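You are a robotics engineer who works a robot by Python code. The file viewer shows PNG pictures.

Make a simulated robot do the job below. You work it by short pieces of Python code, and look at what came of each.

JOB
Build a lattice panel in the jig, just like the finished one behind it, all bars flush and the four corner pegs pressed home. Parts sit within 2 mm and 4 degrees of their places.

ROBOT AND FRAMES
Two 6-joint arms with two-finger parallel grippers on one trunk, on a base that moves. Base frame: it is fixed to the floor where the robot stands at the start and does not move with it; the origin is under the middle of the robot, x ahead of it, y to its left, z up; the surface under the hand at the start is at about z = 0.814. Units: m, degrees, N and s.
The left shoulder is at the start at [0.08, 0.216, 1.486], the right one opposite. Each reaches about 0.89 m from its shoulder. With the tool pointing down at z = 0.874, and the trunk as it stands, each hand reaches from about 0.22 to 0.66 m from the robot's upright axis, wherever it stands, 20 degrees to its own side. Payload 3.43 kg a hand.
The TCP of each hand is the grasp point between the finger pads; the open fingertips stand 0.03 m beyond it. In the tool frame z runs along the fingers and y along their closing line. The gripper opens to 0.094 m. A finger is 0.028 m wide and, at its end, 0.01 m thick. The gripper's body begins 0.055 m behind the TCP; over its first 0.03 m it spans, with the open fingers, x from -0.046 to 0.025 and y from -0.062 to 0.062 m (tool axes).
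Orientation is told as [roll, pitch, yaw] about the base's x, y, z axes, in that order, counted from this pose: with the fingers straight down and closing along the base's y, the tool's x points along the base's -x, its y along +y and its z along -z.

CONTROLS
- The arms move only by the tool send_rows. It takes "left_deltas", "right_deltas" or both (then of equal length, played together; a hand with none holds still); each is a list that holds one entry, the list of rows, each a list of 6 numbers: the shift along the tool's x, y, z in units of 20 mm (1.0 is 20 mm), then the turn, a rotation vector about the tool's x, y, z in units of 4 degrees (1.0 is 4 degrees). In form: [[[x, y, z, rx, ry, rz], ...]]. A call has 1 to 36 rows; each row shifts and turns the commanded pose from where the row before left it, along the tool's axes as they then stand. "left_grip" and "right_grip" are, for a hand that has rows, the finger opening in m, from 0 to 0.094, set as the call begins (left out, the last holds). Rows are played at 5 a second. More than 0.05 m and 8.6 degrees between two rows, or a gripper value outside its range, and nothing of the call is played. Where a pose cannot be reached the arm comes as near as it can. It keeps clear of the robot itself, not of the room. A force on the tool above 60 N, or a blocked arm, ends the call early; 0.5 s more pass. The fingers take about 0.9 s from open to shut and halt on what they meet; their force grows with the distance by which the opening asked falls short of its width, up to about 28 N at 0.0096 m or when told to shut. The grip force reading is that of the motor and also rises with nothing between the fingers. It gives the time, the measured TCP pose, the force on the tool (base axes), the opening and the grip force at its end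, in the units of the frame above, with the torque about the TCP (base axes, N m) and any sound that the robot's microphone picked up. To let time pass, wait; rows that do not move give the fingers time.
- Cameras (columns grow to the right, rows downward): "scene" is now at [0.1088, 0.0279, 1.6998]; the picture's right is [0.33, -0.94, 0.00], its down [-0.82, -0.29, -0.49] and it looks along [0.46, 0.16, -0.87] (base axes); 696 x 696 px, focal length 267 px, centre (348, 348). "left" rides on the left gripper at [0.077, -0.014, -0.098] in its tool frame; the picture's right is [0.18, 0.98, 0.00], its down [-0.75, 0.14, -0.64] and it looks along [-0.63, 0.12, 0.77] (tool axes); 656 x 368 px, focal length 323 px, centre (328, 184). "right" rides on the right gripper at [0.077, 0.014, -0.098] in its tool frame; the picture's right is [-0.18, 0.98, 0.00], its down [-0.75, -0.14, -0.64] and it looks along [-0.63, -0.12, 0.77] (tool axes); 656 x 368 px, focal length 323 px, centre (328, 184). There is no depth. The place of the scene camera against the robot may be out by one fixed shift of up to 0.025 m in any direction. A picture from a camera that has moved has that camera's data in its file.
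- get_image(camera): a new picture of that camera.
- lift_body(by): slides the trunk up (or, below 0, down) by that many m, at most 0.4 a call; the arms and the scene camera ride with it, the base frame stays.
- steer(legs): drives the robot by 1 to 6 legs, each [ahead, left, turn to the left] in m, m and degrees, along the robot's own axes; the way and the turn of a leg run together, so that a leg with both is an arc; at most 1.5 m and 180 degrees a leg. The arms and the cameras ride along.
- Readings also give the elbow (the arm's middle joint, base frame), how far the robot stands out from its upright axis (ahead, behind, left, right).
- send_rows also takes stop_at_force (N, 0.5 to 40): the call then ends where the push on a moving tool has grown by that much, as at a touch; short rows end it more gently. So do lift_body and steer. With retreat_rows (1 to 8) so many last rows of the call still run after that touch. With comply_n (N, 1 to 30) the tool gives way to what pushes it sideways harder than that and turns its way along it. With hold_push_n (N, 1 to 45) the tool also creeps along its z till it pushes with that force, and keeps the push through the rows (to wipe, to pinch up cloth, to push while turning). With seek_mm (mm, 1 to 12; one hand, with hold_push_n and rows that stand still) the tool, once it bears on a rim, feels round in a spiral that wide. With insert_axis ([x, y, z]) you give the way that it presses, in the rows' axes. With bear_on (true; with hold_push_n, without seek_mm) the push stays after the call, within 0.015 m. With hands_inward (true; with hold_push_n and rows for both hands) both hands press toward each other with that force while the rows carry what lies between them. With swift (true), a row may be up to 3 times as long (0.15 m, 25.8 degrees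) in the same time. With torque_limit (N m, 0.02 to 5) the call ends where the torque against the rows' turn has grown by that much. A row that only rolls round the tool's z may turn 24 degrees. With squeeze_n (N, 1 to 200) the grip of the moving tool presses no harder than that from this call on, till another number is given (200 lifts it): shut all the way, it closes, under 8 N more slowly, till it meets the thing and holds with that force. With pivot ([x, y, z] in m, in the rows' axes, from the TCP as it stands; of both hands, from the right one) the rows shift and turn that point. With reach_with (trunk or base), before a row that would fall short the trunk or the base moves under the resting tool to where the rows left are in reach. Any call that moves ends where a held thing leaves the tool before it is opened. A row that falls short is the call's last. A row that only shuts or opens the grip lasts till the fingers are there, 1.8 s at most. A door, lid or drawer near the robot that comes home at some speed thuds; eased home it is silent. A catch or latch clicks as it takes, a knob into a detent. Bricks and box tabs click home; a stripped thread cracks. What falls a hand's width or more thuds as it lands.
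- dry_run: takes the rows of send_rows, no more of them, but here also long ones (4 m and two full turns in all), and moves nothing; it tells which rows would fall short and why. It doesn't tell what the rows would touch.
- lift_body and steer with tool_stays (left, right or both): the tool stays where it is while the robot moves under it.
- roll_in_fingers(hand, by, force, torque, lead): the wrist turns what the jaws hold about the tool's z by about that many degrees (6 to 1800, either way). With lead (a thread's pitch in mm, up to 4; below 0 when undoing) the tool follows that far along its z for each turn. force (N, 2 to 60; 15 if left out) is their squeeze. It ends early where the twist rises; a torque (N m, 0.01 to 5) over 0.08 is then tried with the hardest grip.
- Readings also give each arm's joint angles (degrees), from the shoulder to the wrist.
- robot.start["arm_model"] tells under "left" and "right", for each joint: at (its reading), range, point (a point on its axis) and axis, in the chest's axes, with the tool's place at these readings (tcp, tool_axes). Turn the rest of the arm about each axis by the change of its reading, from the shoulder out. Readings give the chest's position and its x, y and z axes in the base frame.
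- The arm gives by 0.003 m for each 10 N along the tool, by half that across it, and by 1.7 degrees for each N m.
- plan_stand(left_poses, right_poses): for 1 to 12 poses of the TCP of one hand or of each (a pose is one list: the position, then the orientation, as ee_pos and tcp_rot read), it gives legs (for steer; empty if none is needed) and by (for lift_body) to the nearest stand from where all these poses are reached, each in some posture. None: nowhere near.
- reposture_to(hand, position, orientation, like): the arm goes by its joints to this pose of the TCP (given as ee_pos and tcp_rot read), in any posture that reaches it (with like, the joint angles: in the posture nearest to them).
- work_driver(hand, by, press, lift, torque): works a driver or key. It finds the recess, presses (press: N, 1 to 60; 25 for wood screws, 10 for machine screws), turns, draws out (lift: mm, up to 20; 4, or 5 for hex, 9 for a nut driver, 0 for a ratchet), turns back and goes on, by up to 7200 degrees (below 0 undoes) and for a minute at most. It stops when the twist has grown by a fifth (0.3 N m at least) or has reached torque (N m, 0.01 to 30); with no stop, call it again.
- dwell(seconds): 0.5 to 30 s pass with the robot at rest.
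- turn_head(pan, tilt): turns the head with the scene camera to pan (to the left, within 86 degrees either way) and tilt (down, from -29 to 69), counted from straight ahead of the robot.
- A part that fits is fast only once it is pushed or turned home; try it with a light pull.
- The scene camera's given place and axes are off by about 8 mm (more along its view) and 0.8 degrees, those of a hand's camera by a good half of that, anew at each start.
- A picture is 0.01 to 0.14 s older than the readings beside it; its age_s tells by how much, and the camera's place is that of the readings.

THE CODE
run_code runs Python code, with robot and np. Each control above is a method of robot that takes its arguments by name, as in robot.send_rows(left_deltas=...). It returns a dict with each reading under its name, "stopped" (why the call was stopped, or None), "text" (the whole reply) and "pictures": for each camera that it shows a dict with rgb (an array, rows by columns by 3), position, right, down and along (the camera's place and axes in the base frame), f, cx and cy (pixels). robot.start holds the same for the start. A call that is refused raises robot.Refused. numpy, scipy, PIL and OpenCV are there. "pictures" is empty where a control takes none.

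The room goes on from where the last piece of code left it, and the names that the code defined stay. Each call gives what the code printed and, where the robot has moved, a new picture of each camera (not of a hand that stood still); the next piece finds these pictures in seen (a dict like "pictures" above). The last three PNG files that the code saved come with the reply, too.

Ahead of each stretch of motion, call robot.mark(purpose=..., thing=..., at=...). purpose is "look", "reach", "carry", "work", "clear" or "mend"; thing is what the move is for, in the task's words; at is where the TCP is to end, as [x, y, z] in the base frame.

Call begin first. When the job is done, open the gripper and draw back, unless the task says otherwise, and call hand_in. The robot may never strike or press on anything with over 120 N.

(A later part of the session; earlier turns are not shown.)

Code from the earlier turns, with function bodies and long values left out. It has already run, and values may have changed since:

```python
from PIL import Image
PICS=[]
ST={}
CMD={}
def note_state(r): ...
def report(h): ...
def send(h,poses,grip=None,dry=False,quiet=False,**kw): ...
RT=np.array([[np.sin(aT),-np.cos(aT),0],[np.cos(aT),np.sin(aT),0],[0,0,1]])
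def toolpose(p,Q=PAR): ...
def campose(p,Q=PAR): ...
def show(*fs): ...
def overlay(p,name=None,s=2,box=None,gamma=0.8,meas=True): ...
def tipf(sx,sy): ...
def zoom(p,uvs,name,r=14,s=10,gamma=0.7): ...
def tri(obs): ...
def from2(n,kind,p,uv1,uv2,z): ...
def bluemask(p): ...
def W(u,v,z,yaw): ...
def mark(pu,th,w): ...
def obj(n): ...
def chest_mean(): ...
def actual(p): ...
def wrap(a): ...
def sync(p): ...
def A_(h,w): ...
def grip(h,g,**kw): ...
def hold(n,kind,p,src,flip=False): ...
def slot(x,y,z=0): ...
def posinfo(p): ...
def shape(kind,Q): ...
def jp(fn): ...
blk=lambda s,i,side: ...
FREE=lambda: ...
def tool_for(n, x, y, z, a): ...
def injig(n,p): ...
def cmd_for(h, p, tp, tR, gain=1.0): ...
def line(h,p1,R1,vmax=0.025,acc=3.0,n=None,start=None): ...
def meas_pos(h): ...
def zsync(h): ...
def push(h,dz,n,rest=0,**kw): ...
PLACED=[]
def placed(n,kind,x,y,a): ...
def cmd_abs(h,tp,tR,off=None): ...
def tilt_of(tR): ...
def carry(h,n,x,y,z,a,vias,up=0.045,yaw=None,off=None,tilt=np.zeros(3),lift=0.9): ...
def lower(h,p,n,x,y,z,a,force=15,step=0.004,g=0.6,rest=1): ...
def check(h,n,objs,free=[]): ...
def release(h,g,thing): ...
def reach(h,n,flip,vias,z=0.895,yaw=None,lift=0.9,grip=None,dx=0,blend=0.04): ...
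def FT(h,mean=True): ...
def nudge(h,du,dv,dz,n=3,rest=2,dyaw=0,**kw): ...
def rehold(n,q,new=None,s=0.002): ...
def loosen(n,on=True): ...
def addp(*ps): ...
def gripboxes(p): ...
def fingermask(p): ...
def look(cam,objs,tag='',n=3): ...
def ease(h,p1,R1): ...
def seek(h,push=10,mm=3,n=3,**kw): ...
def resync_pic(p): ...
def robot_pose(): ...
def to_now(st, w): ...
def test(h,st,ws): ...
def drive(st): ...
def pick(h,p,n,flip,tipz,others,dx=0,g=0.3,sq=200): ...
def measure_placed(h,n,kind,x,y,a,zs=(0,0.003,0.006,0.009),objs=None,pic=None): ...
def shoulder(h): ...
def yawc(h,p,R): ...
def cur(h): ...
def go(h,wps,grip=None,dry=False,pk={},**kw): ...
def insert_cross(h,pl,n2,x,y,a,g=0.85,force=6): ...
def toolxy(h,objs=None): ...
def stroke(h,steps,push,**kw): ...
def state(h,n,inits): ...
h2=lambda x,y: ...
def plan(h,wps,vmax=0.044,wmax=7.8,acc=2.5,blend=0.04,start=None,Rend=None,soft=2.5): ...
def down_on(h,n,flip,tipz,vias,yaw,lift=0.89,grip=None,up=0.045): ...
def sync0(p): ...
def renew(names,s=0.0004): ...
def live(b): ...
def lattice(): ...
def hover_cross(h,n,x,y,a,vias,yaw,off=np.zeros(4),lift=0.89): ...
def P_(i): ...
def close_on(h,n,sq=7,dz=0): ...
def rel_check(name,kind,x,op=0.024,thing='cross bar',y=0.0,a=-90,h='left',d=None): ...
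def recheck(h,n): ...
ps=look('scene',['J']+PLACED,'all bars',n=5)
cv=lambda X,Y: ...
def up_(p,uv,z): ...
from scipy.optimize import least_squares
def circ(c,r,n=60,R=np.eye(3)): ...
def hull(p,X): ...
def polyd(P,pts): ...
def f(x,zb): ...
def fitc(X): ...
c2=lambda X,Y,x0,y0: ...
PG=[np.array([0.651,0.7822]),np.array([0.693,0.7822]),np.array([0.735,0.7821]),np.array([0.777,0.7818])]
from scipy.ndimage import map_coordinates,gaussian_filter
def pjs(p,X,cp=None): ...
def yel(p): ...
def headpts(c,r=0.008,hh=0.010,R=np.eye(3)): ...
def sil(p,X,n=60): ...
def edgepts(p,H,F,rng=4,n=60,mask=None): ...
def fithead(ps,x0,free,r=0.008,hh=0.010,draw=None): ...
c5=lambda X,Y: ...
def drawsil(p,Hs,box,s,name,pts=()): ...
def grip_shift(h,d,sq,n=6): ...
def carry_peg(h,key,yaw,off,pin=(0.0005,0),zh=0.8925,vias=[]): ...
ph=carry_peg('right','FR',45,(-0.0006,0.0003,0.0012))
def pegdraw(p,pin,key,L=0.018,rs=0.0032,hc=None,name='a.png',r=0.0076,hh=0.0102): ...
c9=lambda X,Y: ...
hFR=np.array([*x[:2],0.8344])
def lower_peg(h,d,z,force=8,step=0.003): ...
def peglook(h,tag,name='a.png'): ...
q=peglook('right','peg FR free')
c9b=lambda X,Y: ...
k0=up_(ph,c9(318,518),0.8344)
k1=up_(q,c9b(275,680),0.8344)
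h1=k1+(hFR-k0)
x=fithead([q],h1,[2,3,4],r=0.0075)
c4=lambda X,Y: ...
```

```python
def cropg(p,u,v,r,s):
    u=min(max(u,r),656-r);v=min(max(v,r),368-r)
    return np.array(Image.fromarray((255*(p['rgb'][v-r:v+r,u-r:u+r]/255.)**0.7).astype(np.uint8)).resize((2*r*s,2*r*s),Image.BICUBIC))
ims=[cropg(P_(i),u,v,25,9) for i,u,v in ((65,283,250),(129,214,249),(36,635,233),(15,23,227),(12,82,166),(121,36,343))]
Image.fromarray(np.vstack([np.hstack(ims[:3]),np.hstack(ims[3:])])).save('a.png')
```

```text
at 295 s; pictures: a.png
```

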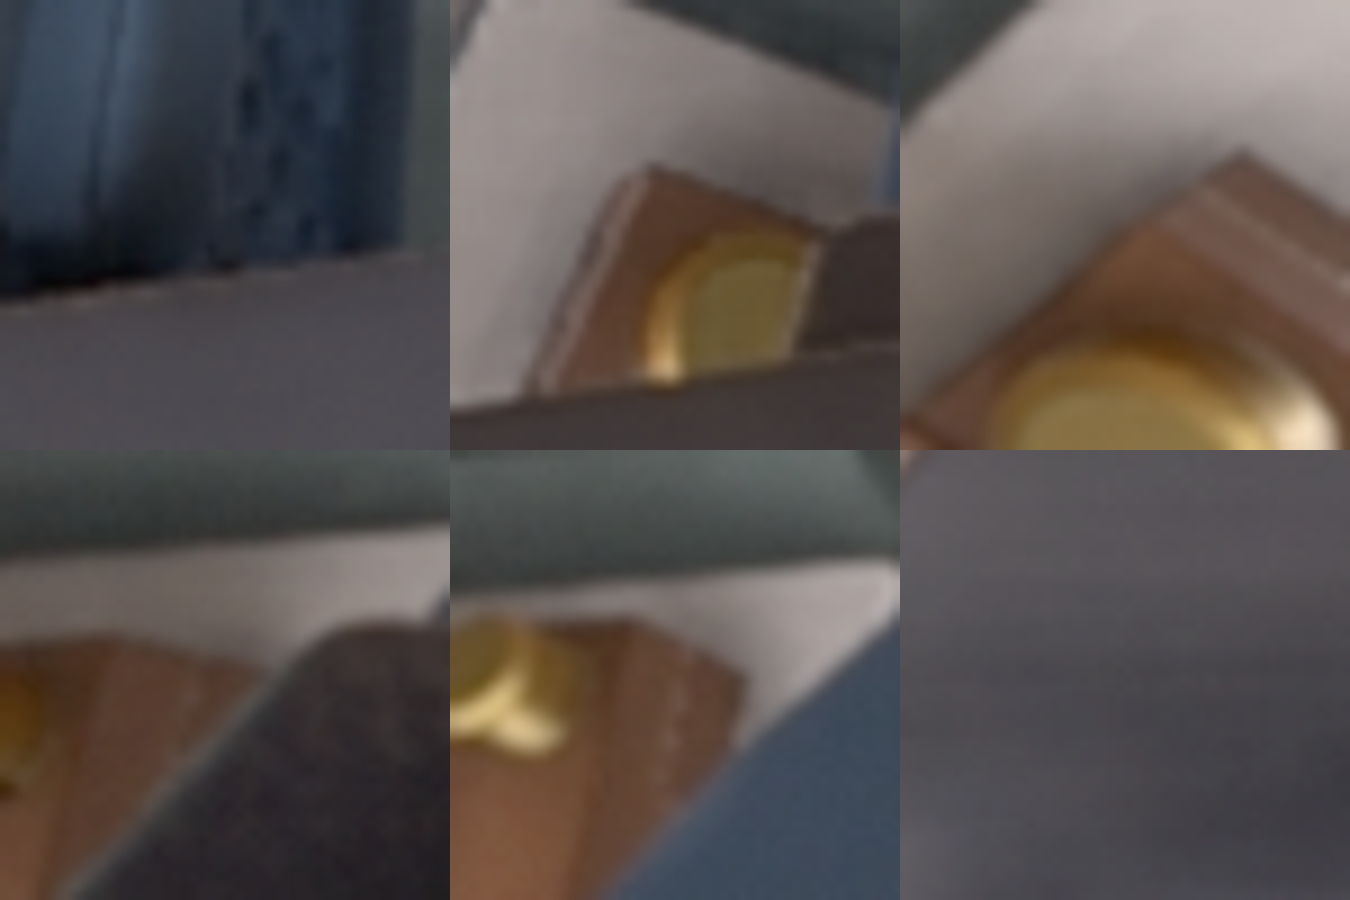

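```python
c=cur('right');mark('work','corner peg',(c[0],c[1],0.877))
c0,R=CMD['right'];send('right',[(c0+[0,0,z],R) for z in (0.005,0.014,0.0185)],quiet=True)
grip('right',0.0,quiet=True)
def press(h,N,n=6,**kw):
    r=robot.send_rows(**{h+'_deltas':[[[0.]*6]*n]},hold_push_n=N,**kw);note_state(r);report(h);print(r['text'][:r['text'].find('time:')][:600],'|',r['text'][r['text'].find('head pan'):][25:600]);print(FT(h));zsync(h);return r
r=press('right',30)
q=peglook('right','press FR')
```

```text
right t=297.8 cmd uvz [0.5481 0.7104 0.8827] yaw 45.00 | ee-cmd [-0.9  0.3 -9.2] fk-cmd [ 0.2  0.4 -7.9] rot [ 0.04 -0.61 -0.04] F [-2.8, -1.3, 29.4] T [-0.07, 0.15, -0.02] w 0.0001 22.2 q [-16.3, 6.2, 0.0, 99.1, -0.2, -104.9, -31.5] chest [0.3682, -0.3263, 1.3864] stop: None
 | .8]
stops so far: 1
(array([-0.4068871 , -2.40560655, 23.46      ]), array([-0.16387119, -0.02337162, -0.02      ]))
133 cam-cmd [ 0.  -0.6  0.7] ee-cmd [-0.9  0.3 -0.7] fk-cmd [0.2 0.4 0.5] rot [ 0.19 -0.59 -0.03] 0.052
fit n=1643 med|r|=0.23 [(133, 0.23)]
actual-cmd (u,v,z,yaw) [-0.41 -0.82 -1.06 -0.02]
TCP over lattice top 38.79
at 298 s; pictures: scene, right, a.png
```

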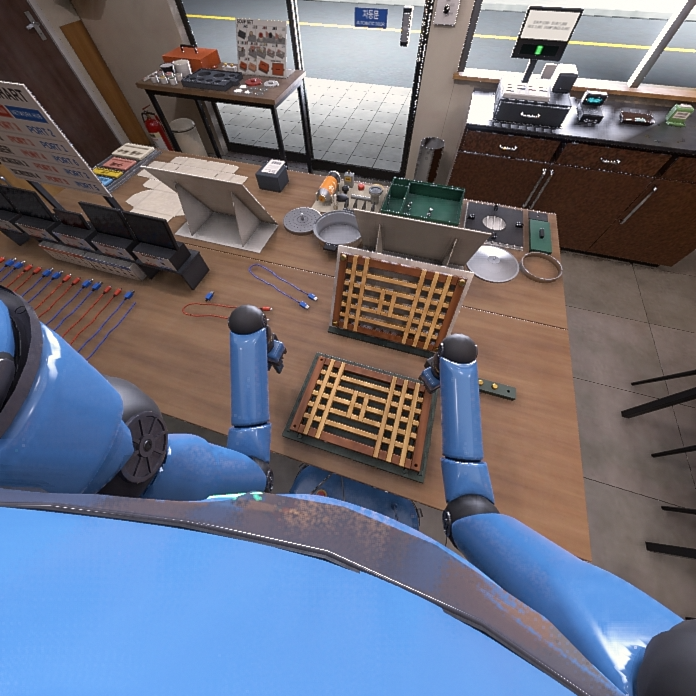

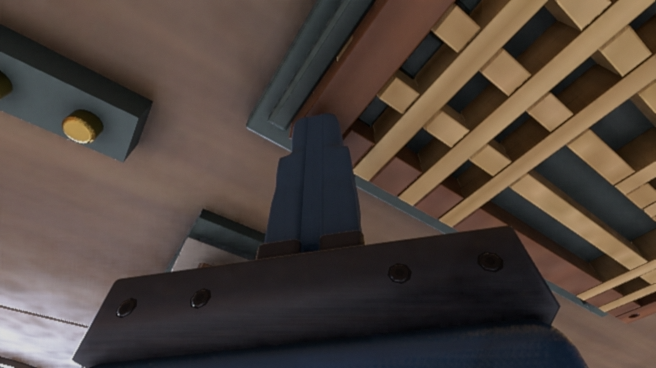

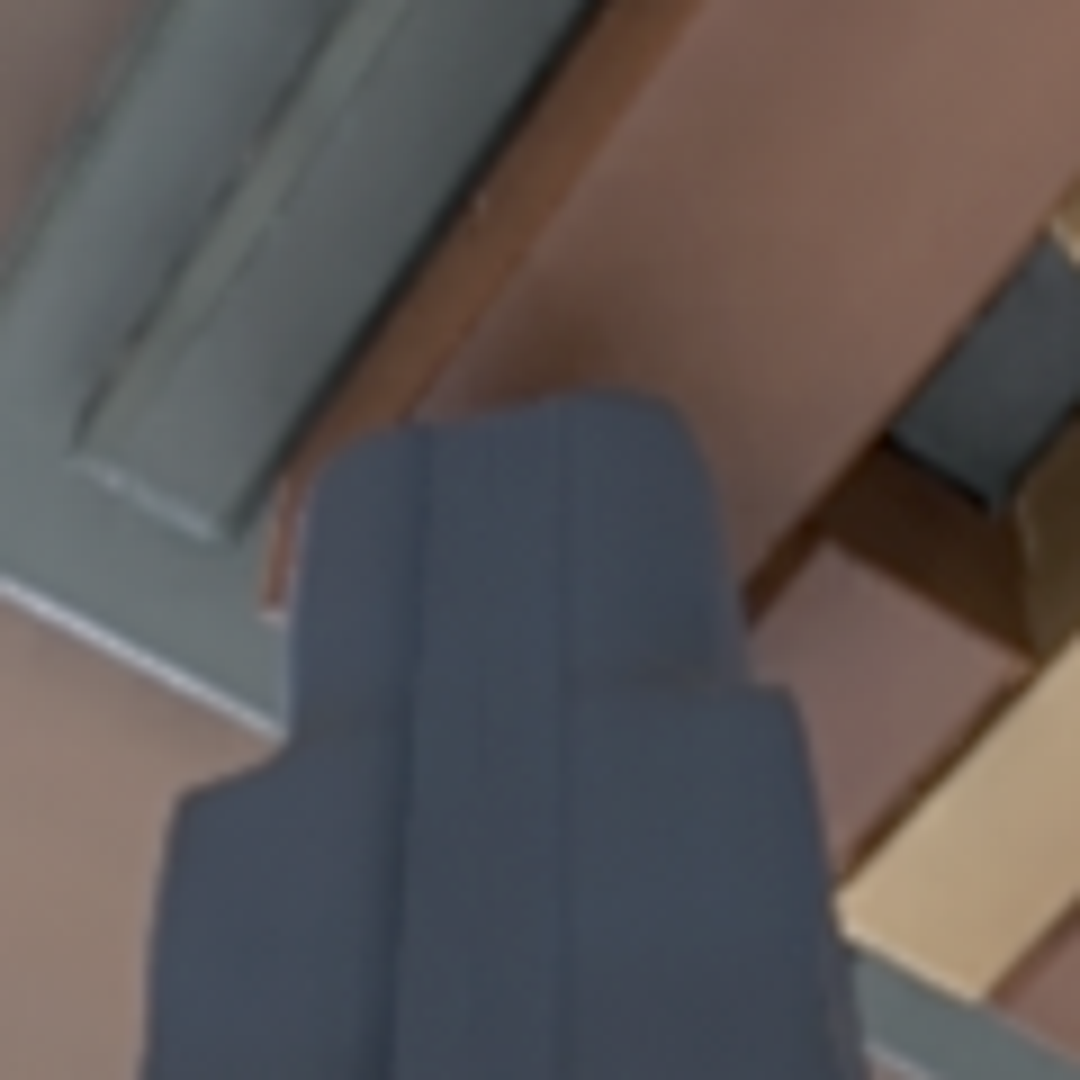

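```python
def to_peg(h,k,yaw,off,vias=[],z=0.8535,g=0.03,lift=0.90):
    c=cur(h);w=(PG[k][0]-off[0],PG[k][1]-off[1],z-off[2],yaw);mark('reach','corner peg',w)
    go(h,[(c[0],c[1],lift,c[3])]+vias+[(w[0],w[1],0.895,yaw),w],pk=dict(blend=[0.012]+[0.05]*len(vias)+[0.03]),grip=g)
    q=look(h,['J']+PLACED,'open on peg',n=5);posinfo(q);print(actual(q));return q
PG[2]=np.array([0.7351,0.7815])
q2=to_peg('right',2,45,(-0.0006,0.0003,0.0012))
Image.fromarray((255*(q2['rgb'][120:330,446:656]/255.)**0.7).astype(np.uint8)).resize((1050,1050),Image.BICUBIC).save('a.png')
```

```text
right t=300.4 cmd uvz [0.7357 0.7812 0.8523] yaw 45.00 | ee-cmd [ 2.6 -1.  -2.6] fk-cmd [ 1.1 -1.1 -1.3] rot [-0.03  0.06 -0.  ] F [-3.5, -2.6, 22.2] T [0.1, 0.33, 0.09] w 0.0301 0.1 q [9.5, 17.7, 0.0, 79.2, 0.0, -97.1, -57.3] chest [0.3684, -0.3252, 1.387] stop: None
134 cam-cmd [-0.3 -0.6 -2.1] ee-cmd [ 2.6 -1.  -2.6] fk-cmd [ 1.1 -1.1 -1.3] rot [-0.01  0.02 -0.01] 0.042
[ 0.73710207  0.7815494   0.8505081  44.98604748]
at 300 s; pictures: scene, right, a.png
```

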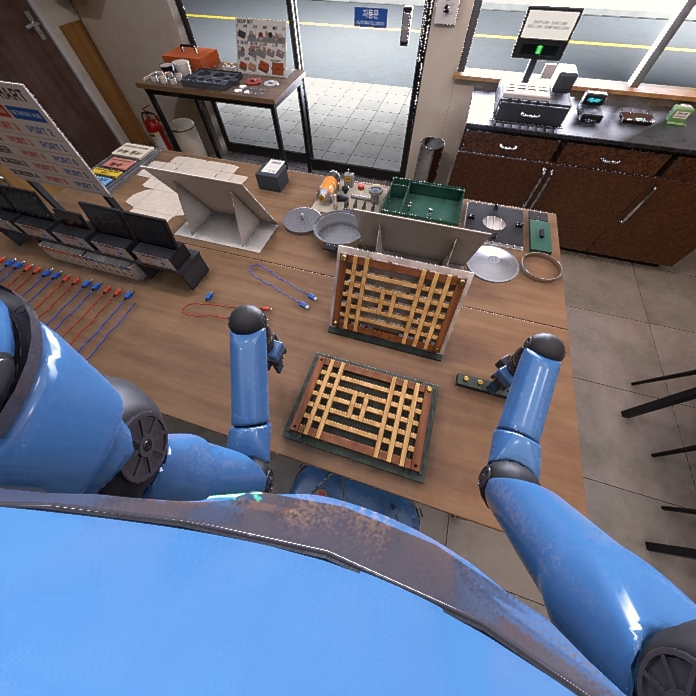

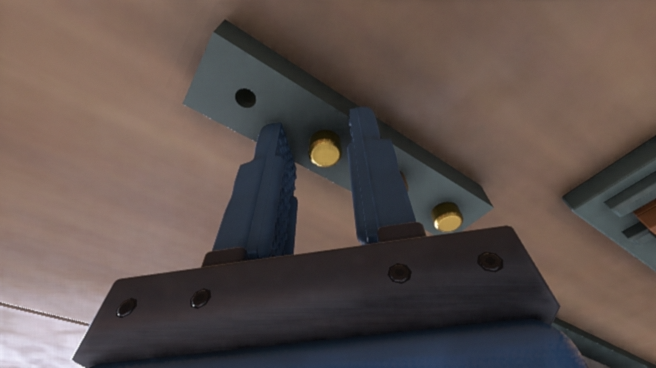

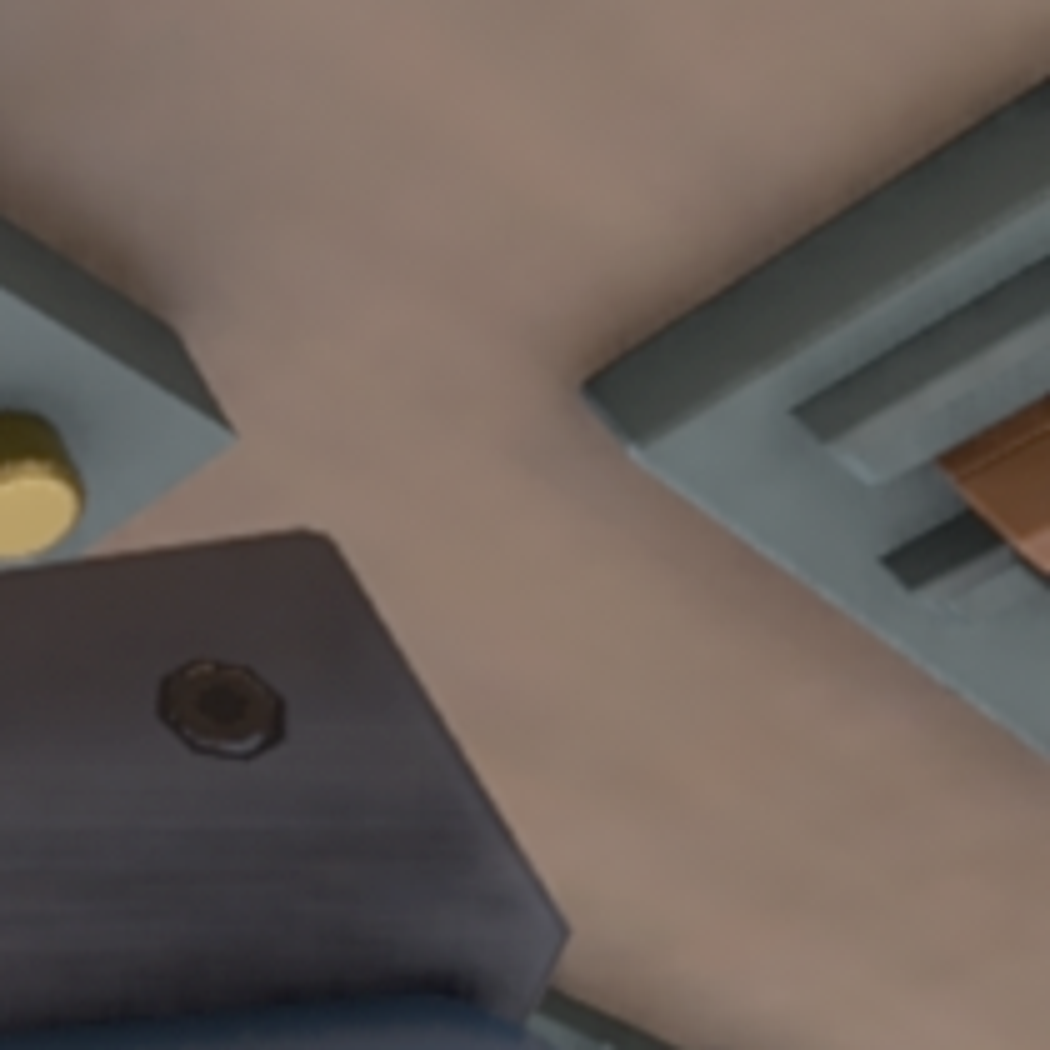

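```python
c,R=CMD['right'];c=c.copy();c[2]-=0.0084;CMD['right']=(c,R)
w=cur('right');mark('mend','corner peg',(w[0],w[1],0.8535))
send('right',[(c+[0,0,z],R) for z in (0.005,0.0088,0.0092,0.0092)]);print(FT('right'))
q2=look('right',['J']+PLACED,'open on peg',n=5);posinfo(q2);print(actual(q2))
x=fithead([q2],[*PG[2],0.8208],[0,1],r=0.0074,hh=0.0108);tp,tR=toolpose(q2);print('head base in tool',np.round(tR.T@(x[:3]-tp)*1e3,2),'table',np.round((x[:3]-tp)*1e3,2))
x=fithead([q2],[*PG[0],0.8208],[0,1],r=0.0074,hh=0.0108);x=fithead([P_(132)],[*PG[0],0.8208],[0,1],r=0.0074,hh=0.0108)
x=fithead([P_(132),q2],[*PG[0],0.8208],[0,1,2,3,4],r=0.0074,hh=0.0108)
x=fithead([P_(129),P_(132)],[*PG[0],0.8208],[0,1,2,3,4],r=0.0074,hh=0.0108)
```

```text
right t=301.3 cmd uvz [0.7357 0.7812 0.8531] yaw 45.00 | ee-cmd [ 2.6 -0.9 -3.4] fk-cmd [ 0.5 -3.6 -2.7] rot [-0.1   0.08 -0.09] F [-0.4, -2.3, 2.5] T [-0.01, 0.03, 0.03] w 0.03 0.2 q [9.5, 17.3, 0.0, 80.1, -0.1, -97.5, -57.2] chest [0.3709, -0.3277, 1.3859] stop: None
(array([ 2.08439037, -1.05134048,  2.5       ]), array([-0.03161143, -0.00084707,  0.03      ]))
135 cam-cmd [-0.3 -0.4 -2.9] ee-cmd [ 2.6 -0.9 -3.4] fk-cmd [ 0.5 -3.6 -2.7] rot [-0.05  0.03 -0.01] 0.038
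[ 0.73738471  0.78146509  0.85013837 44.99314652]
head [734.95 781.72 820.8    7.4   10.8 ] n 60 med 0.30
head base in tool [-1.93  1.54 29.34] table [ -2.44   0.25 -29.34]
head [651.05 782.54 820.8    7.4   10.8 ] n 60 med 0.53
head [651.45 782.43 820.8    7.4   10.8 ] n 60 med 0.65
head [651.33 782.21 821.54   7.35   9.7 ] n 119 med 0.27
head [649.81 778.13 825.76   7.2    8.7 ] n 120 med 0.29
at 301 s; pictures: scene
```

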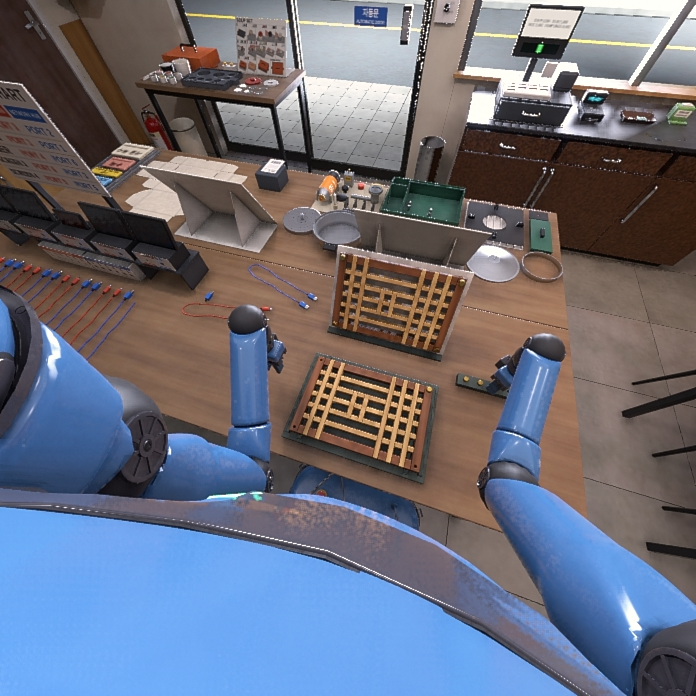

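```python
c,R=CMD['right'];c=c.copy();c[2]=0.8490;CMD['right']=(c,R)
send('right',[(c+RT.T@np.array([-0.0005,0,z]),R) for z in (0.0035,0.0038)]);print(FT('right'))
def pegintool(k):
    q=look('right',['J']+PLACED,'open on peg',n=5);posinfo(q);sync0(q)
    x=fithead([q],[*PG[k],0.8208],[0,1],r=0.0074,hh=0.0108);tp,tR=toolpose(q);print('head base in tool',np.round(tR.T@(x[:3]-tp)*1e3,2),'table',np.round((x[:3]-tp)*1e3,2));return q,x[:3]-tp
q2,d=pegintool(2)
```

```text
right t=301.9 cmd uvz [0.7352 0.7812 0.8528] yaw 45.00 | ee-cmd [ 0.7 -0.6 -0.9] fk-cmd [ 0.5 -3.1  1.2] rot [-0.11  0.   -0.09] F [0.4, 0.0, 0.2] T [0.05, 0.0, 0.0] w 0.0298 0.1 q [9.4, 17.2, 0.0, 80.9, -0.1, -98.1, -57.1] chest [0.3713, -0.3273, 1.386] stop: None
(array([0.11628088, 0.38272543, 0.2       ]), array([0.01453511, 0.04784068, 0.        ]))
136 cam-cmd [-0.  -1.4  1.3] ee-cmd [ 0.7 -0.6 -0.9] fk-cmd [ 0.5 -3.1  1.2] rot [ 0.03 -0.07 -0.03] 0.036
actual-cmd (u,v,z,yaw) [ 1.33 -0.15  0.57 -0.03]
head [735.25 782.   820.8    7.4   10.8 ] n 60 med 0.28
head base in tool [-1.55  0.26 32.57] table [ -1.28   0.95 -32.57]
at 302 s; pictures: scene, right
```

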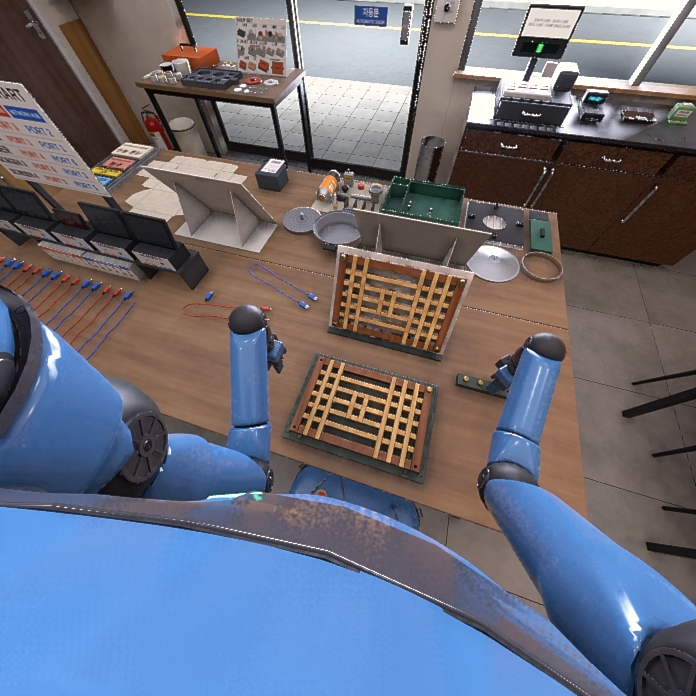

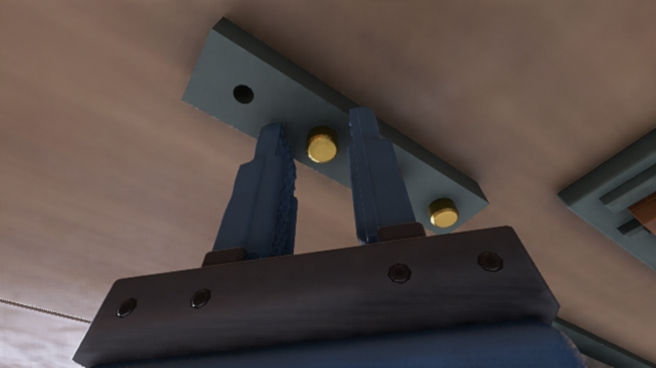

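```python
w=cur('right');mark('reach','corner peg',w)
r=grip('right',0.0,squeeze_n=10);print(FT('right'))
qg=look('right',['J']+PLACED,'grip peg2',n=5);posinfo(qg);print(actual(qg))
Image.fromarray(np.hstack([cropg(p,320,143,35,7) for p in (q2,qg,P_(128))])).save('a.png')
```

```text
right t=303.8 cmd uvz [0.7352 0.7812 0.8528] yaw 45.00 | ee-cmd [ 0.6 -0.5 -0.6] fk-cmd [ 0.3 -2.5  1.3] rot [-0.1  -0.01  0.  ] F [-0.3, 0.7, 0.0] T [0.02, 0.0, 0.0] w 0.0153 8.6 q [9.3, 17.2, 0.0, 80.9, -0.1, -98.1, -57.1] chest [0.3711, -0.3275, 1.3861] stop: None
(array([0.2474432 , 0.09204271, 0.26      ]), array([0.00581404, 0.01913627, 0.        ]))
137 cam-cmd [-0.2 -1.3  1.6] ee-cmd [ 0.6 -0.5 -0.6] fk-cmd [ 0.3 -2.5  1.3] rot [ 0.   -0.03 -0.05] 0.029
[ 0.73613569  0.78104168  0.85360414 44.94866212]
at 304 s; pictures: scene, right, a.png
```

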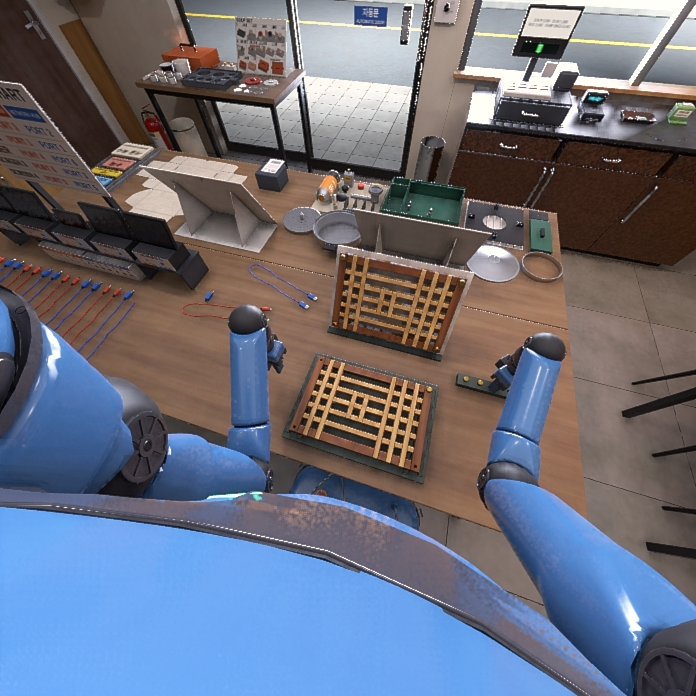

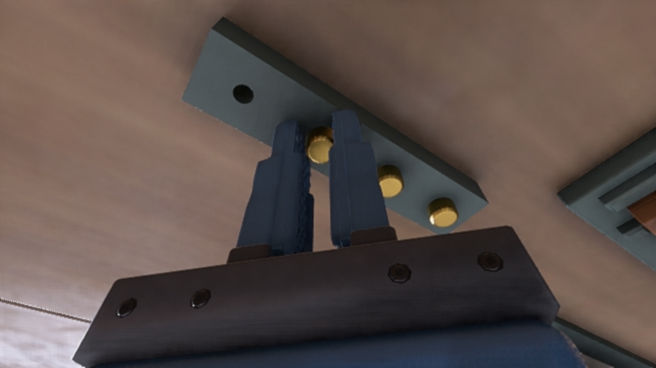

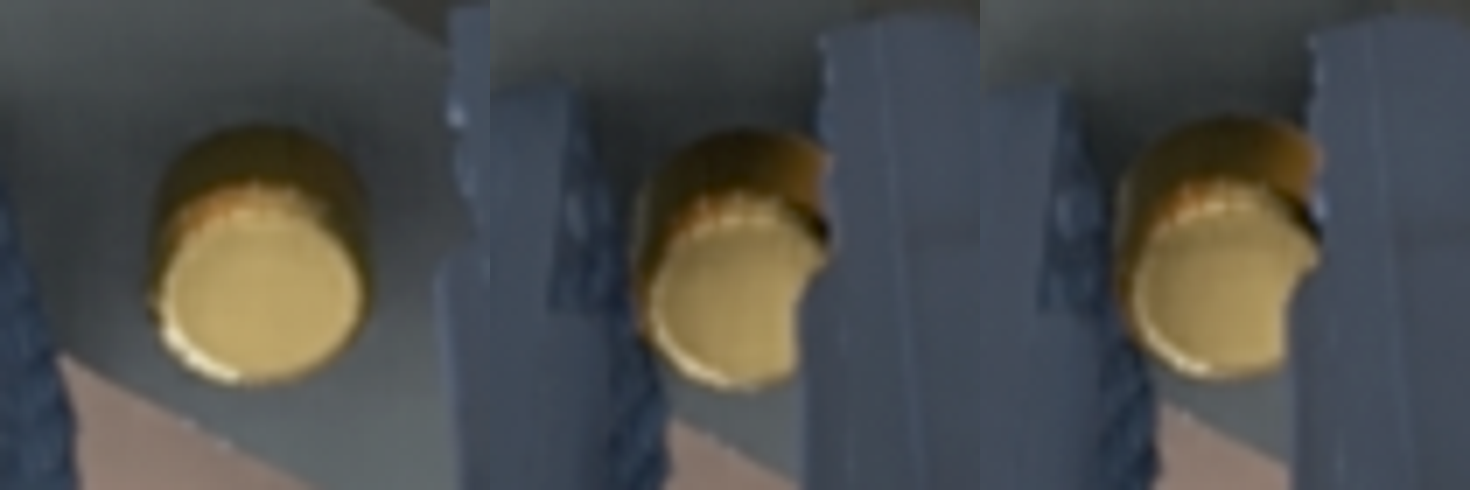

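```python
def fithole(p,c,r=0.0045,z=None,free=(0,1,2),rngs=(5,3,2),sel=None):
    x=np.array([c[0],c[1],r]);z=c[2];F=-np.log(gaussian_filter(p['rgb'].astype(float).sum(2),0.5)+20)*0.3
    for rng in rngs:
        E=edgepts(p,pjs(p,circ([x[0],x[1],z],x[2])),F,rng,n=40)
        if sel: E=E[sel(E)]
        X=np.array([up_(p,e,z) for e in E])
        s=least_squares(lambda y:(np.hypot(X[:,0]*1e3-y[0],X[:,1]*1e3-y[1])-y[2]),x*1e3,loss='soft_l1',f_scale=0.1);x=s.x*1e-3
    print('hole',np.round(x*1e3,2),len(E),'med %.2f'%np.median(np.abs(s.fun)));return x
for i in (134,135,136,137):
    x=fithole(P_(i),[0.7773,0.7813,0.8209]);y=fithead([P_(i)],[*PG[0],0.8209],[0,1],r=0.0074,hh=0.0105)
    if i<137: y=fithead([P_(i)],[*PG[2],0.8209],[0,1],r=0.0074,hh=0.0105)
```

```text
hole [776.46 781.59   4.32] 40 med 0.02
head [650.23 782.79 820.9    7.4   10.5 ] n 60 med 0.29
head [734.46 781.96 820.9    7.4   10.5 ] n 60 med 0.27
hole [776.83 781.32   4.29] 40 med 0.02
head [651.   782.56 820.9    7.4   10.5 ] n 60 med 0.43
head [734.93 781.71 820.9    7.4   10.5 ] n 60 med 0.29
hole [777.25 781.46   4.28] 40 med 0.01
head [650.97 782.83 820.9    7.4   10.5 ] n 60 med 0.26
head [735.22 782.   820.9    7.4   10.5 ] n 60 med 0.34
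hole [776.99 781.54   4.27] 40 med 0.03
head [650.9  782.91 820.9    7.4   10.5 ] n 60 med 0.26
at 304 s; pictures: none, as the robot has not moved
```

```python
ph=carry_peg('right','NR',45,(0.0005,0.0003,0.0003),pin=(-0.0013,0),zh=0.8915)
Image.fromarray((255*(ph['rgb'][60:180,260:380]/255.)**0.7).astype(np.uint8)).resize((1080,1080),Image.BICUBIC).save('b.png')
d=pegdraw(ph,(-0.0015,0.0,0.0323),'NR')
```

```text
right t=307.2 cmd uvz [0.5461 0.4946 0.8912] yaw 45.00 | ee-cmd [-0.8 -1.  -2.3] fk-cmd [-0.4 -2.6 -1.7] rot [-0.07  0.06 -0.08] F [-0.3, 0.4, -0.4] T [-0.02, -0.03, 0.0] w 0.0153 8.2 q [-32.1, -26.2, 0.0, 131.8, 0.0, -105.7, -15.6] chest [0.371, -0.3277, 1.3861] stop: None
138 cam-cmd [ 0.4  0.3 -0.9] ee-cmd [-0.8 -1.  -2.3] fk-cmd [-0.4 -2.6 -1.7] rot [ 0.   -0.01 -0.07] 0.049
fit n=817 med|r|=0.29 [(138, 0.29)]
p138.tx=0.95(0.07) p138.rx=-0.01(0.03) p138.ty=0.25(0.07) p138.ry=0.03(0.03) p138.tz=-0.63(0.12) p138.rz=-0.05(0.02)
actual-cmd (u,v,z,yaw) [ 1.6  -0.61 -2.36 -0.12]
hole - peg tip (u,v,z mm) [-0.94  0.76 -4.13]
at 307 s; pictures: scene, right, b.png, a.png
```

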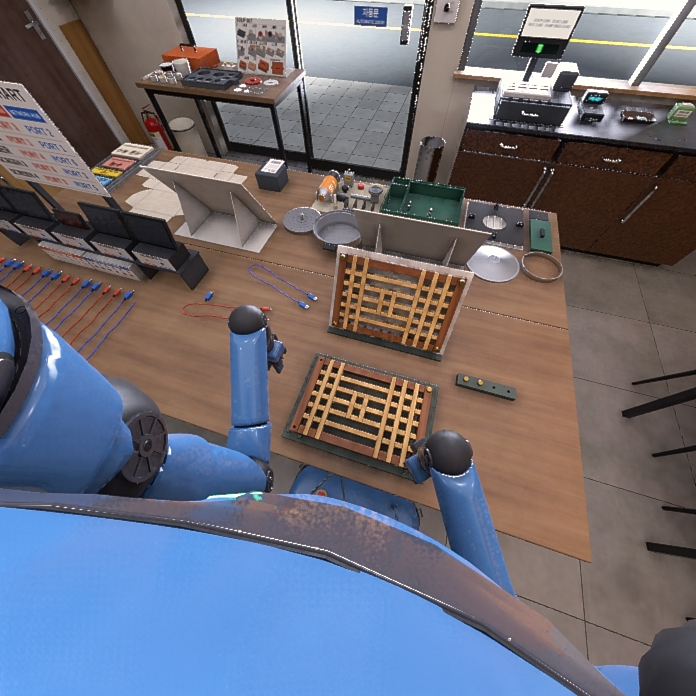

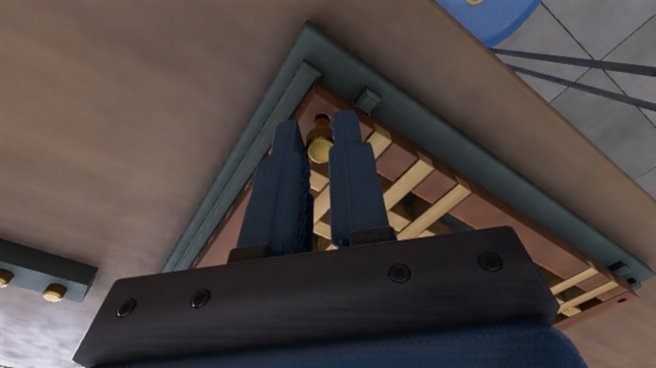

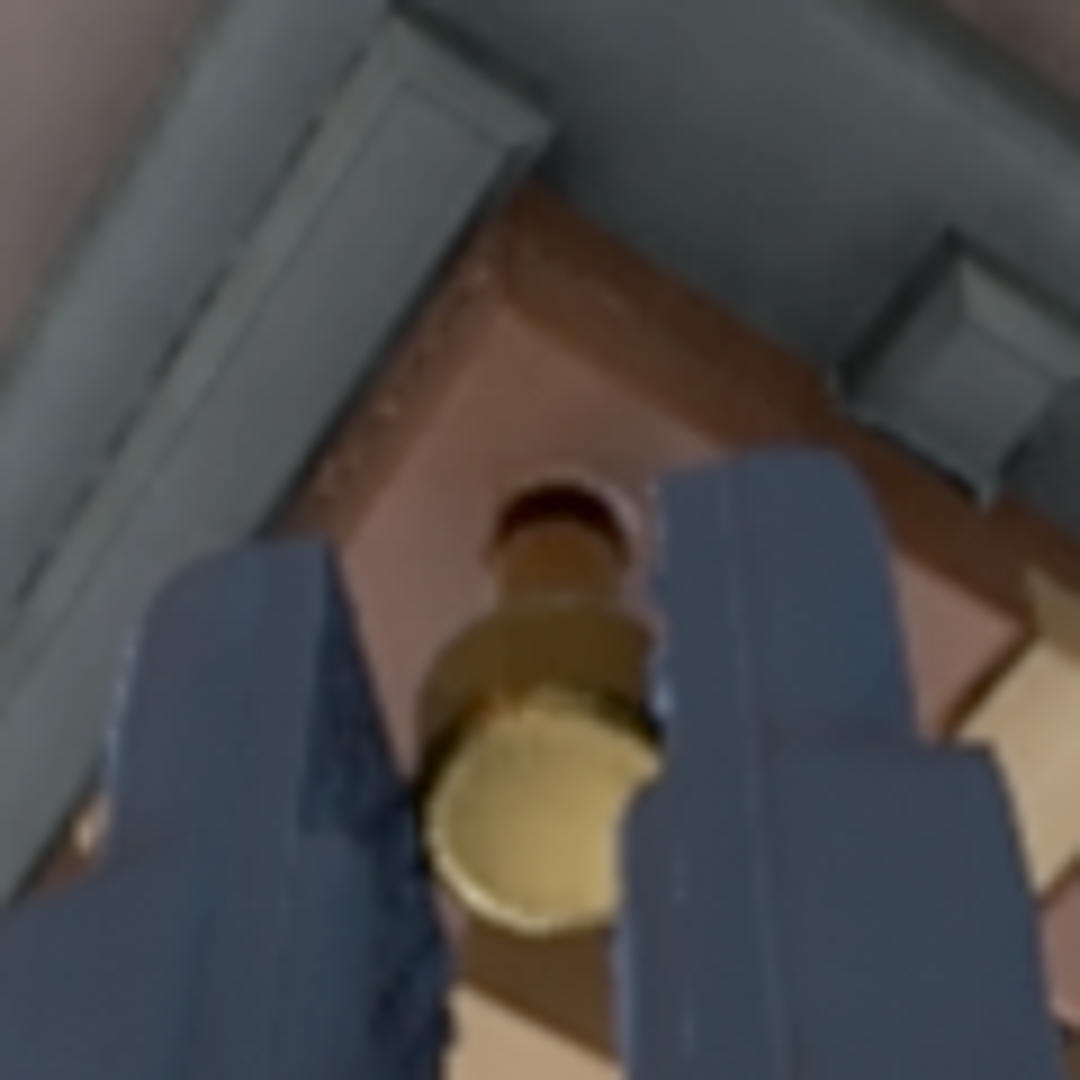

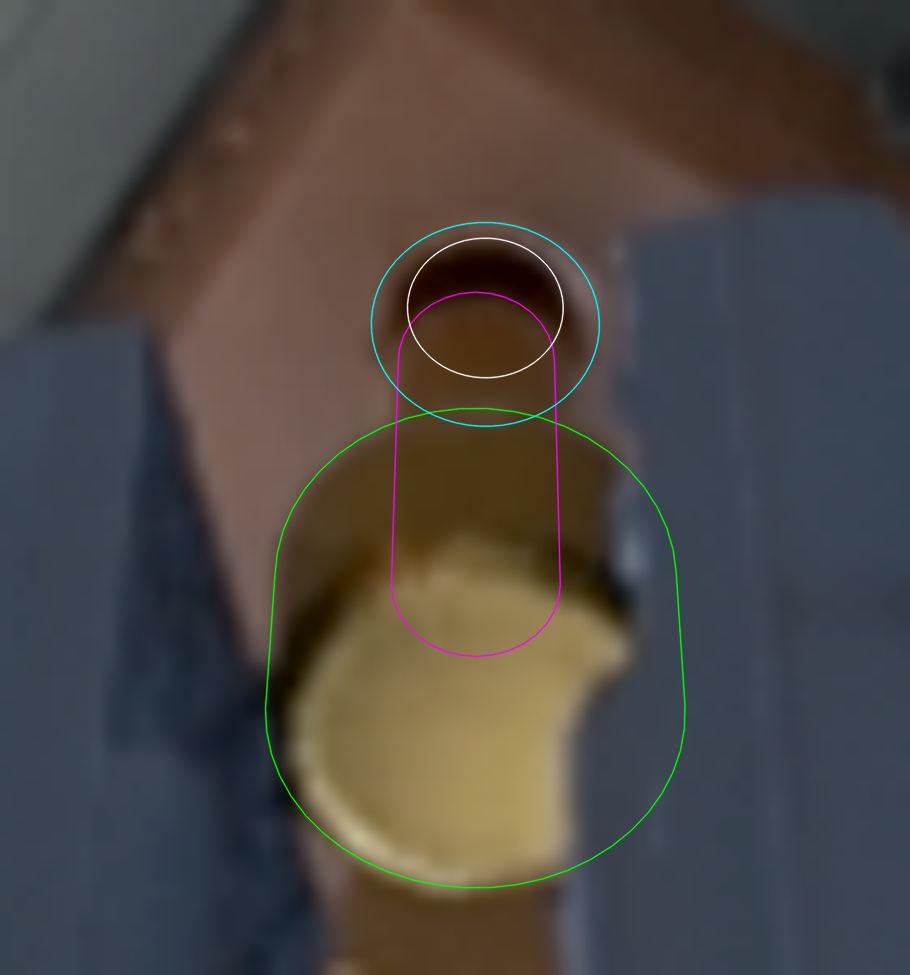

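```python
r=lower_peg('right',(-0.9,0.7),0.8708)
q=peglook('right','peg in NR')
```

```text
right t=309.0 cmd uvz [0.5452 0.4953 0.8708] yaw 45.00 | ee-cmd [-0.  -2.3  1.5] fk-cmd [ 0.3 -2.3  2. ] rot [ 0.01 -0.03 -0.09] F [-0.1, -0.5, 6.9] T [-0.01, 0.0, 0.02] w 0.0154 8.6 q [-32.1, -26.3, 0.0, 128.8, 0.0, -102.5, -15.6] chest [0.3706, -0.3278, 1.3862] stop: None
F,T [ 0.45 -0.24  6.9 ] [-0.   -0.01  0.02]
139 cam-cmd [-1.3  0.1  2. ] ee-cmd [-0.  -2.3  1.5] fk-cmd [ 0.3 -2.3  2. ] rot [ 0.08 -0.12 -0.03] 0.042
fit n=811 med|r|=0.34 [(139, 0.34)]
actual-cmd (u,v,z,yaw) [ 1.69 -0.13  1.28 -0.08]
TCP over lattice top 37.68
at 309 s; pictures: scene, right, a.png
```

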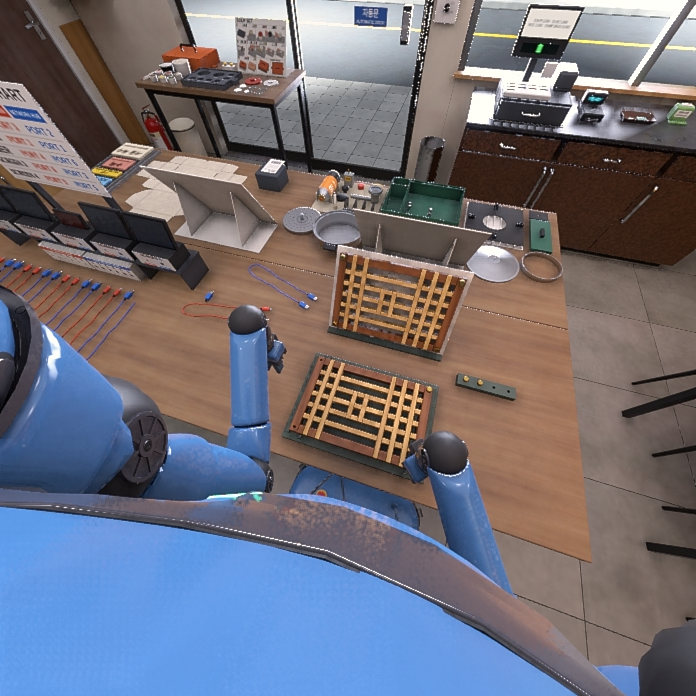

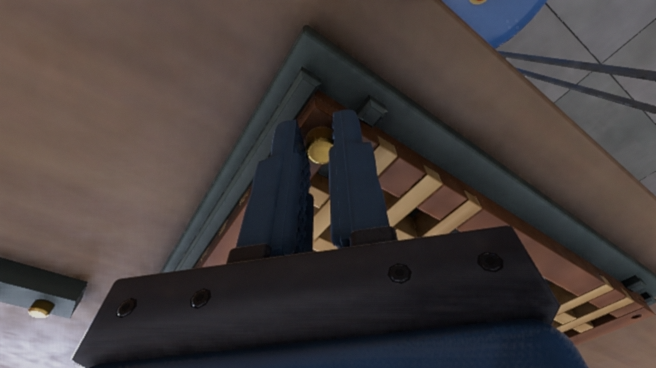

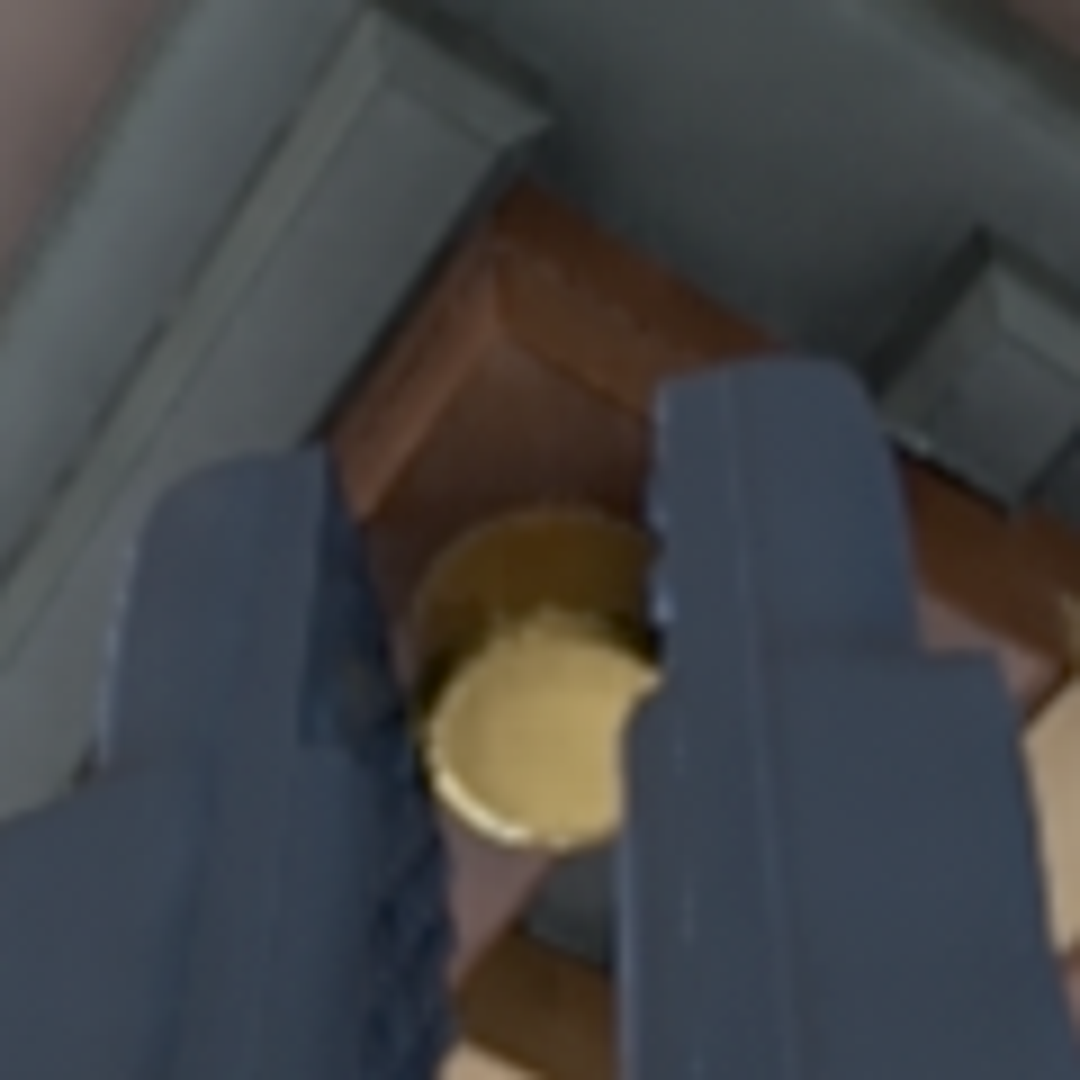

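```python
def press_home(h,key,rise=0.0145,d=(0,0)):
    c=cur(h);mark('work','corner peg',(c[0],c[1],0.8735))
    c0,R=CMD[h];dd=RT.T@np.array([d[0]*1e-3,d[1]*1e-3,0])
    send(h,[(c0+dd*min(1,f*f)+[0,0,rise*f],R) for f in (0,0.25,0.75,1)],grip=0.024,quiet=True)
    grip(h,0.0,squeeze_n=200,quiet=True);z0=meas_pos(h)[2];print('before press: F',FT(h)[0],'z',z0)
    r=robot.send_rows(**{h+'_deltas':[[[0.]*6]*7]},hold_push_n=30);note_state(r);report(h);print(r['text'][r['text'].find('head pan'):][25:300])
    q=peglook(h,'pressed '+key)
    c,R=CMD[h];c=c.copy();c[2]+=meas_pos(h)[2]-z0-0.00040*ST[h+'_force'][2];CMD[h]=(c,R);print('aim z now about',c[2]);return q
q=press_home('right','NR',d=(-0.7,0.7))
```

```text
before press: F [0.02907022 0.09568136 0.15      ] z 0.8848800680196833
right t=313.3 cmd uvz [0.5445 0.496  0.8853] yaw 45.00 | ee-cmd [  0.3  -0.8 -11.6] fk-cmd [  0.4  -0.6 -11.9] rot [-0.05 -0.31 -0.03] F [-0.2, -3.9, 30.9] T [-0.15, 0.02, -0.01] w 0.0001 21.0 q [-32.4, -26.1, 0.0, 128.8, -0.2, -102.6, -15.4] chest [0.3697, -0.3266, 1.3858] stop: None
.8]
heard: snap
stops so far: 1
140 cam-cmd [ -0.2  -0.7 -11.5] ee-cmd [  0.3  -0.8 -11.6] fk-cmd [  0.4  -0.6 -11.9] rot [-0.   -0.32 -0.08] 0.046
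fit n=901 med|r|=0.36 [(140, 0.36)]
actual-cmd (u,v,z,yaw) [  1.     0.   -11.81  -0.12]
TCP over lattice top 39.09
aim z now about 0.8615729338441104
at 313 s; pictures: scene, right, a.png
```

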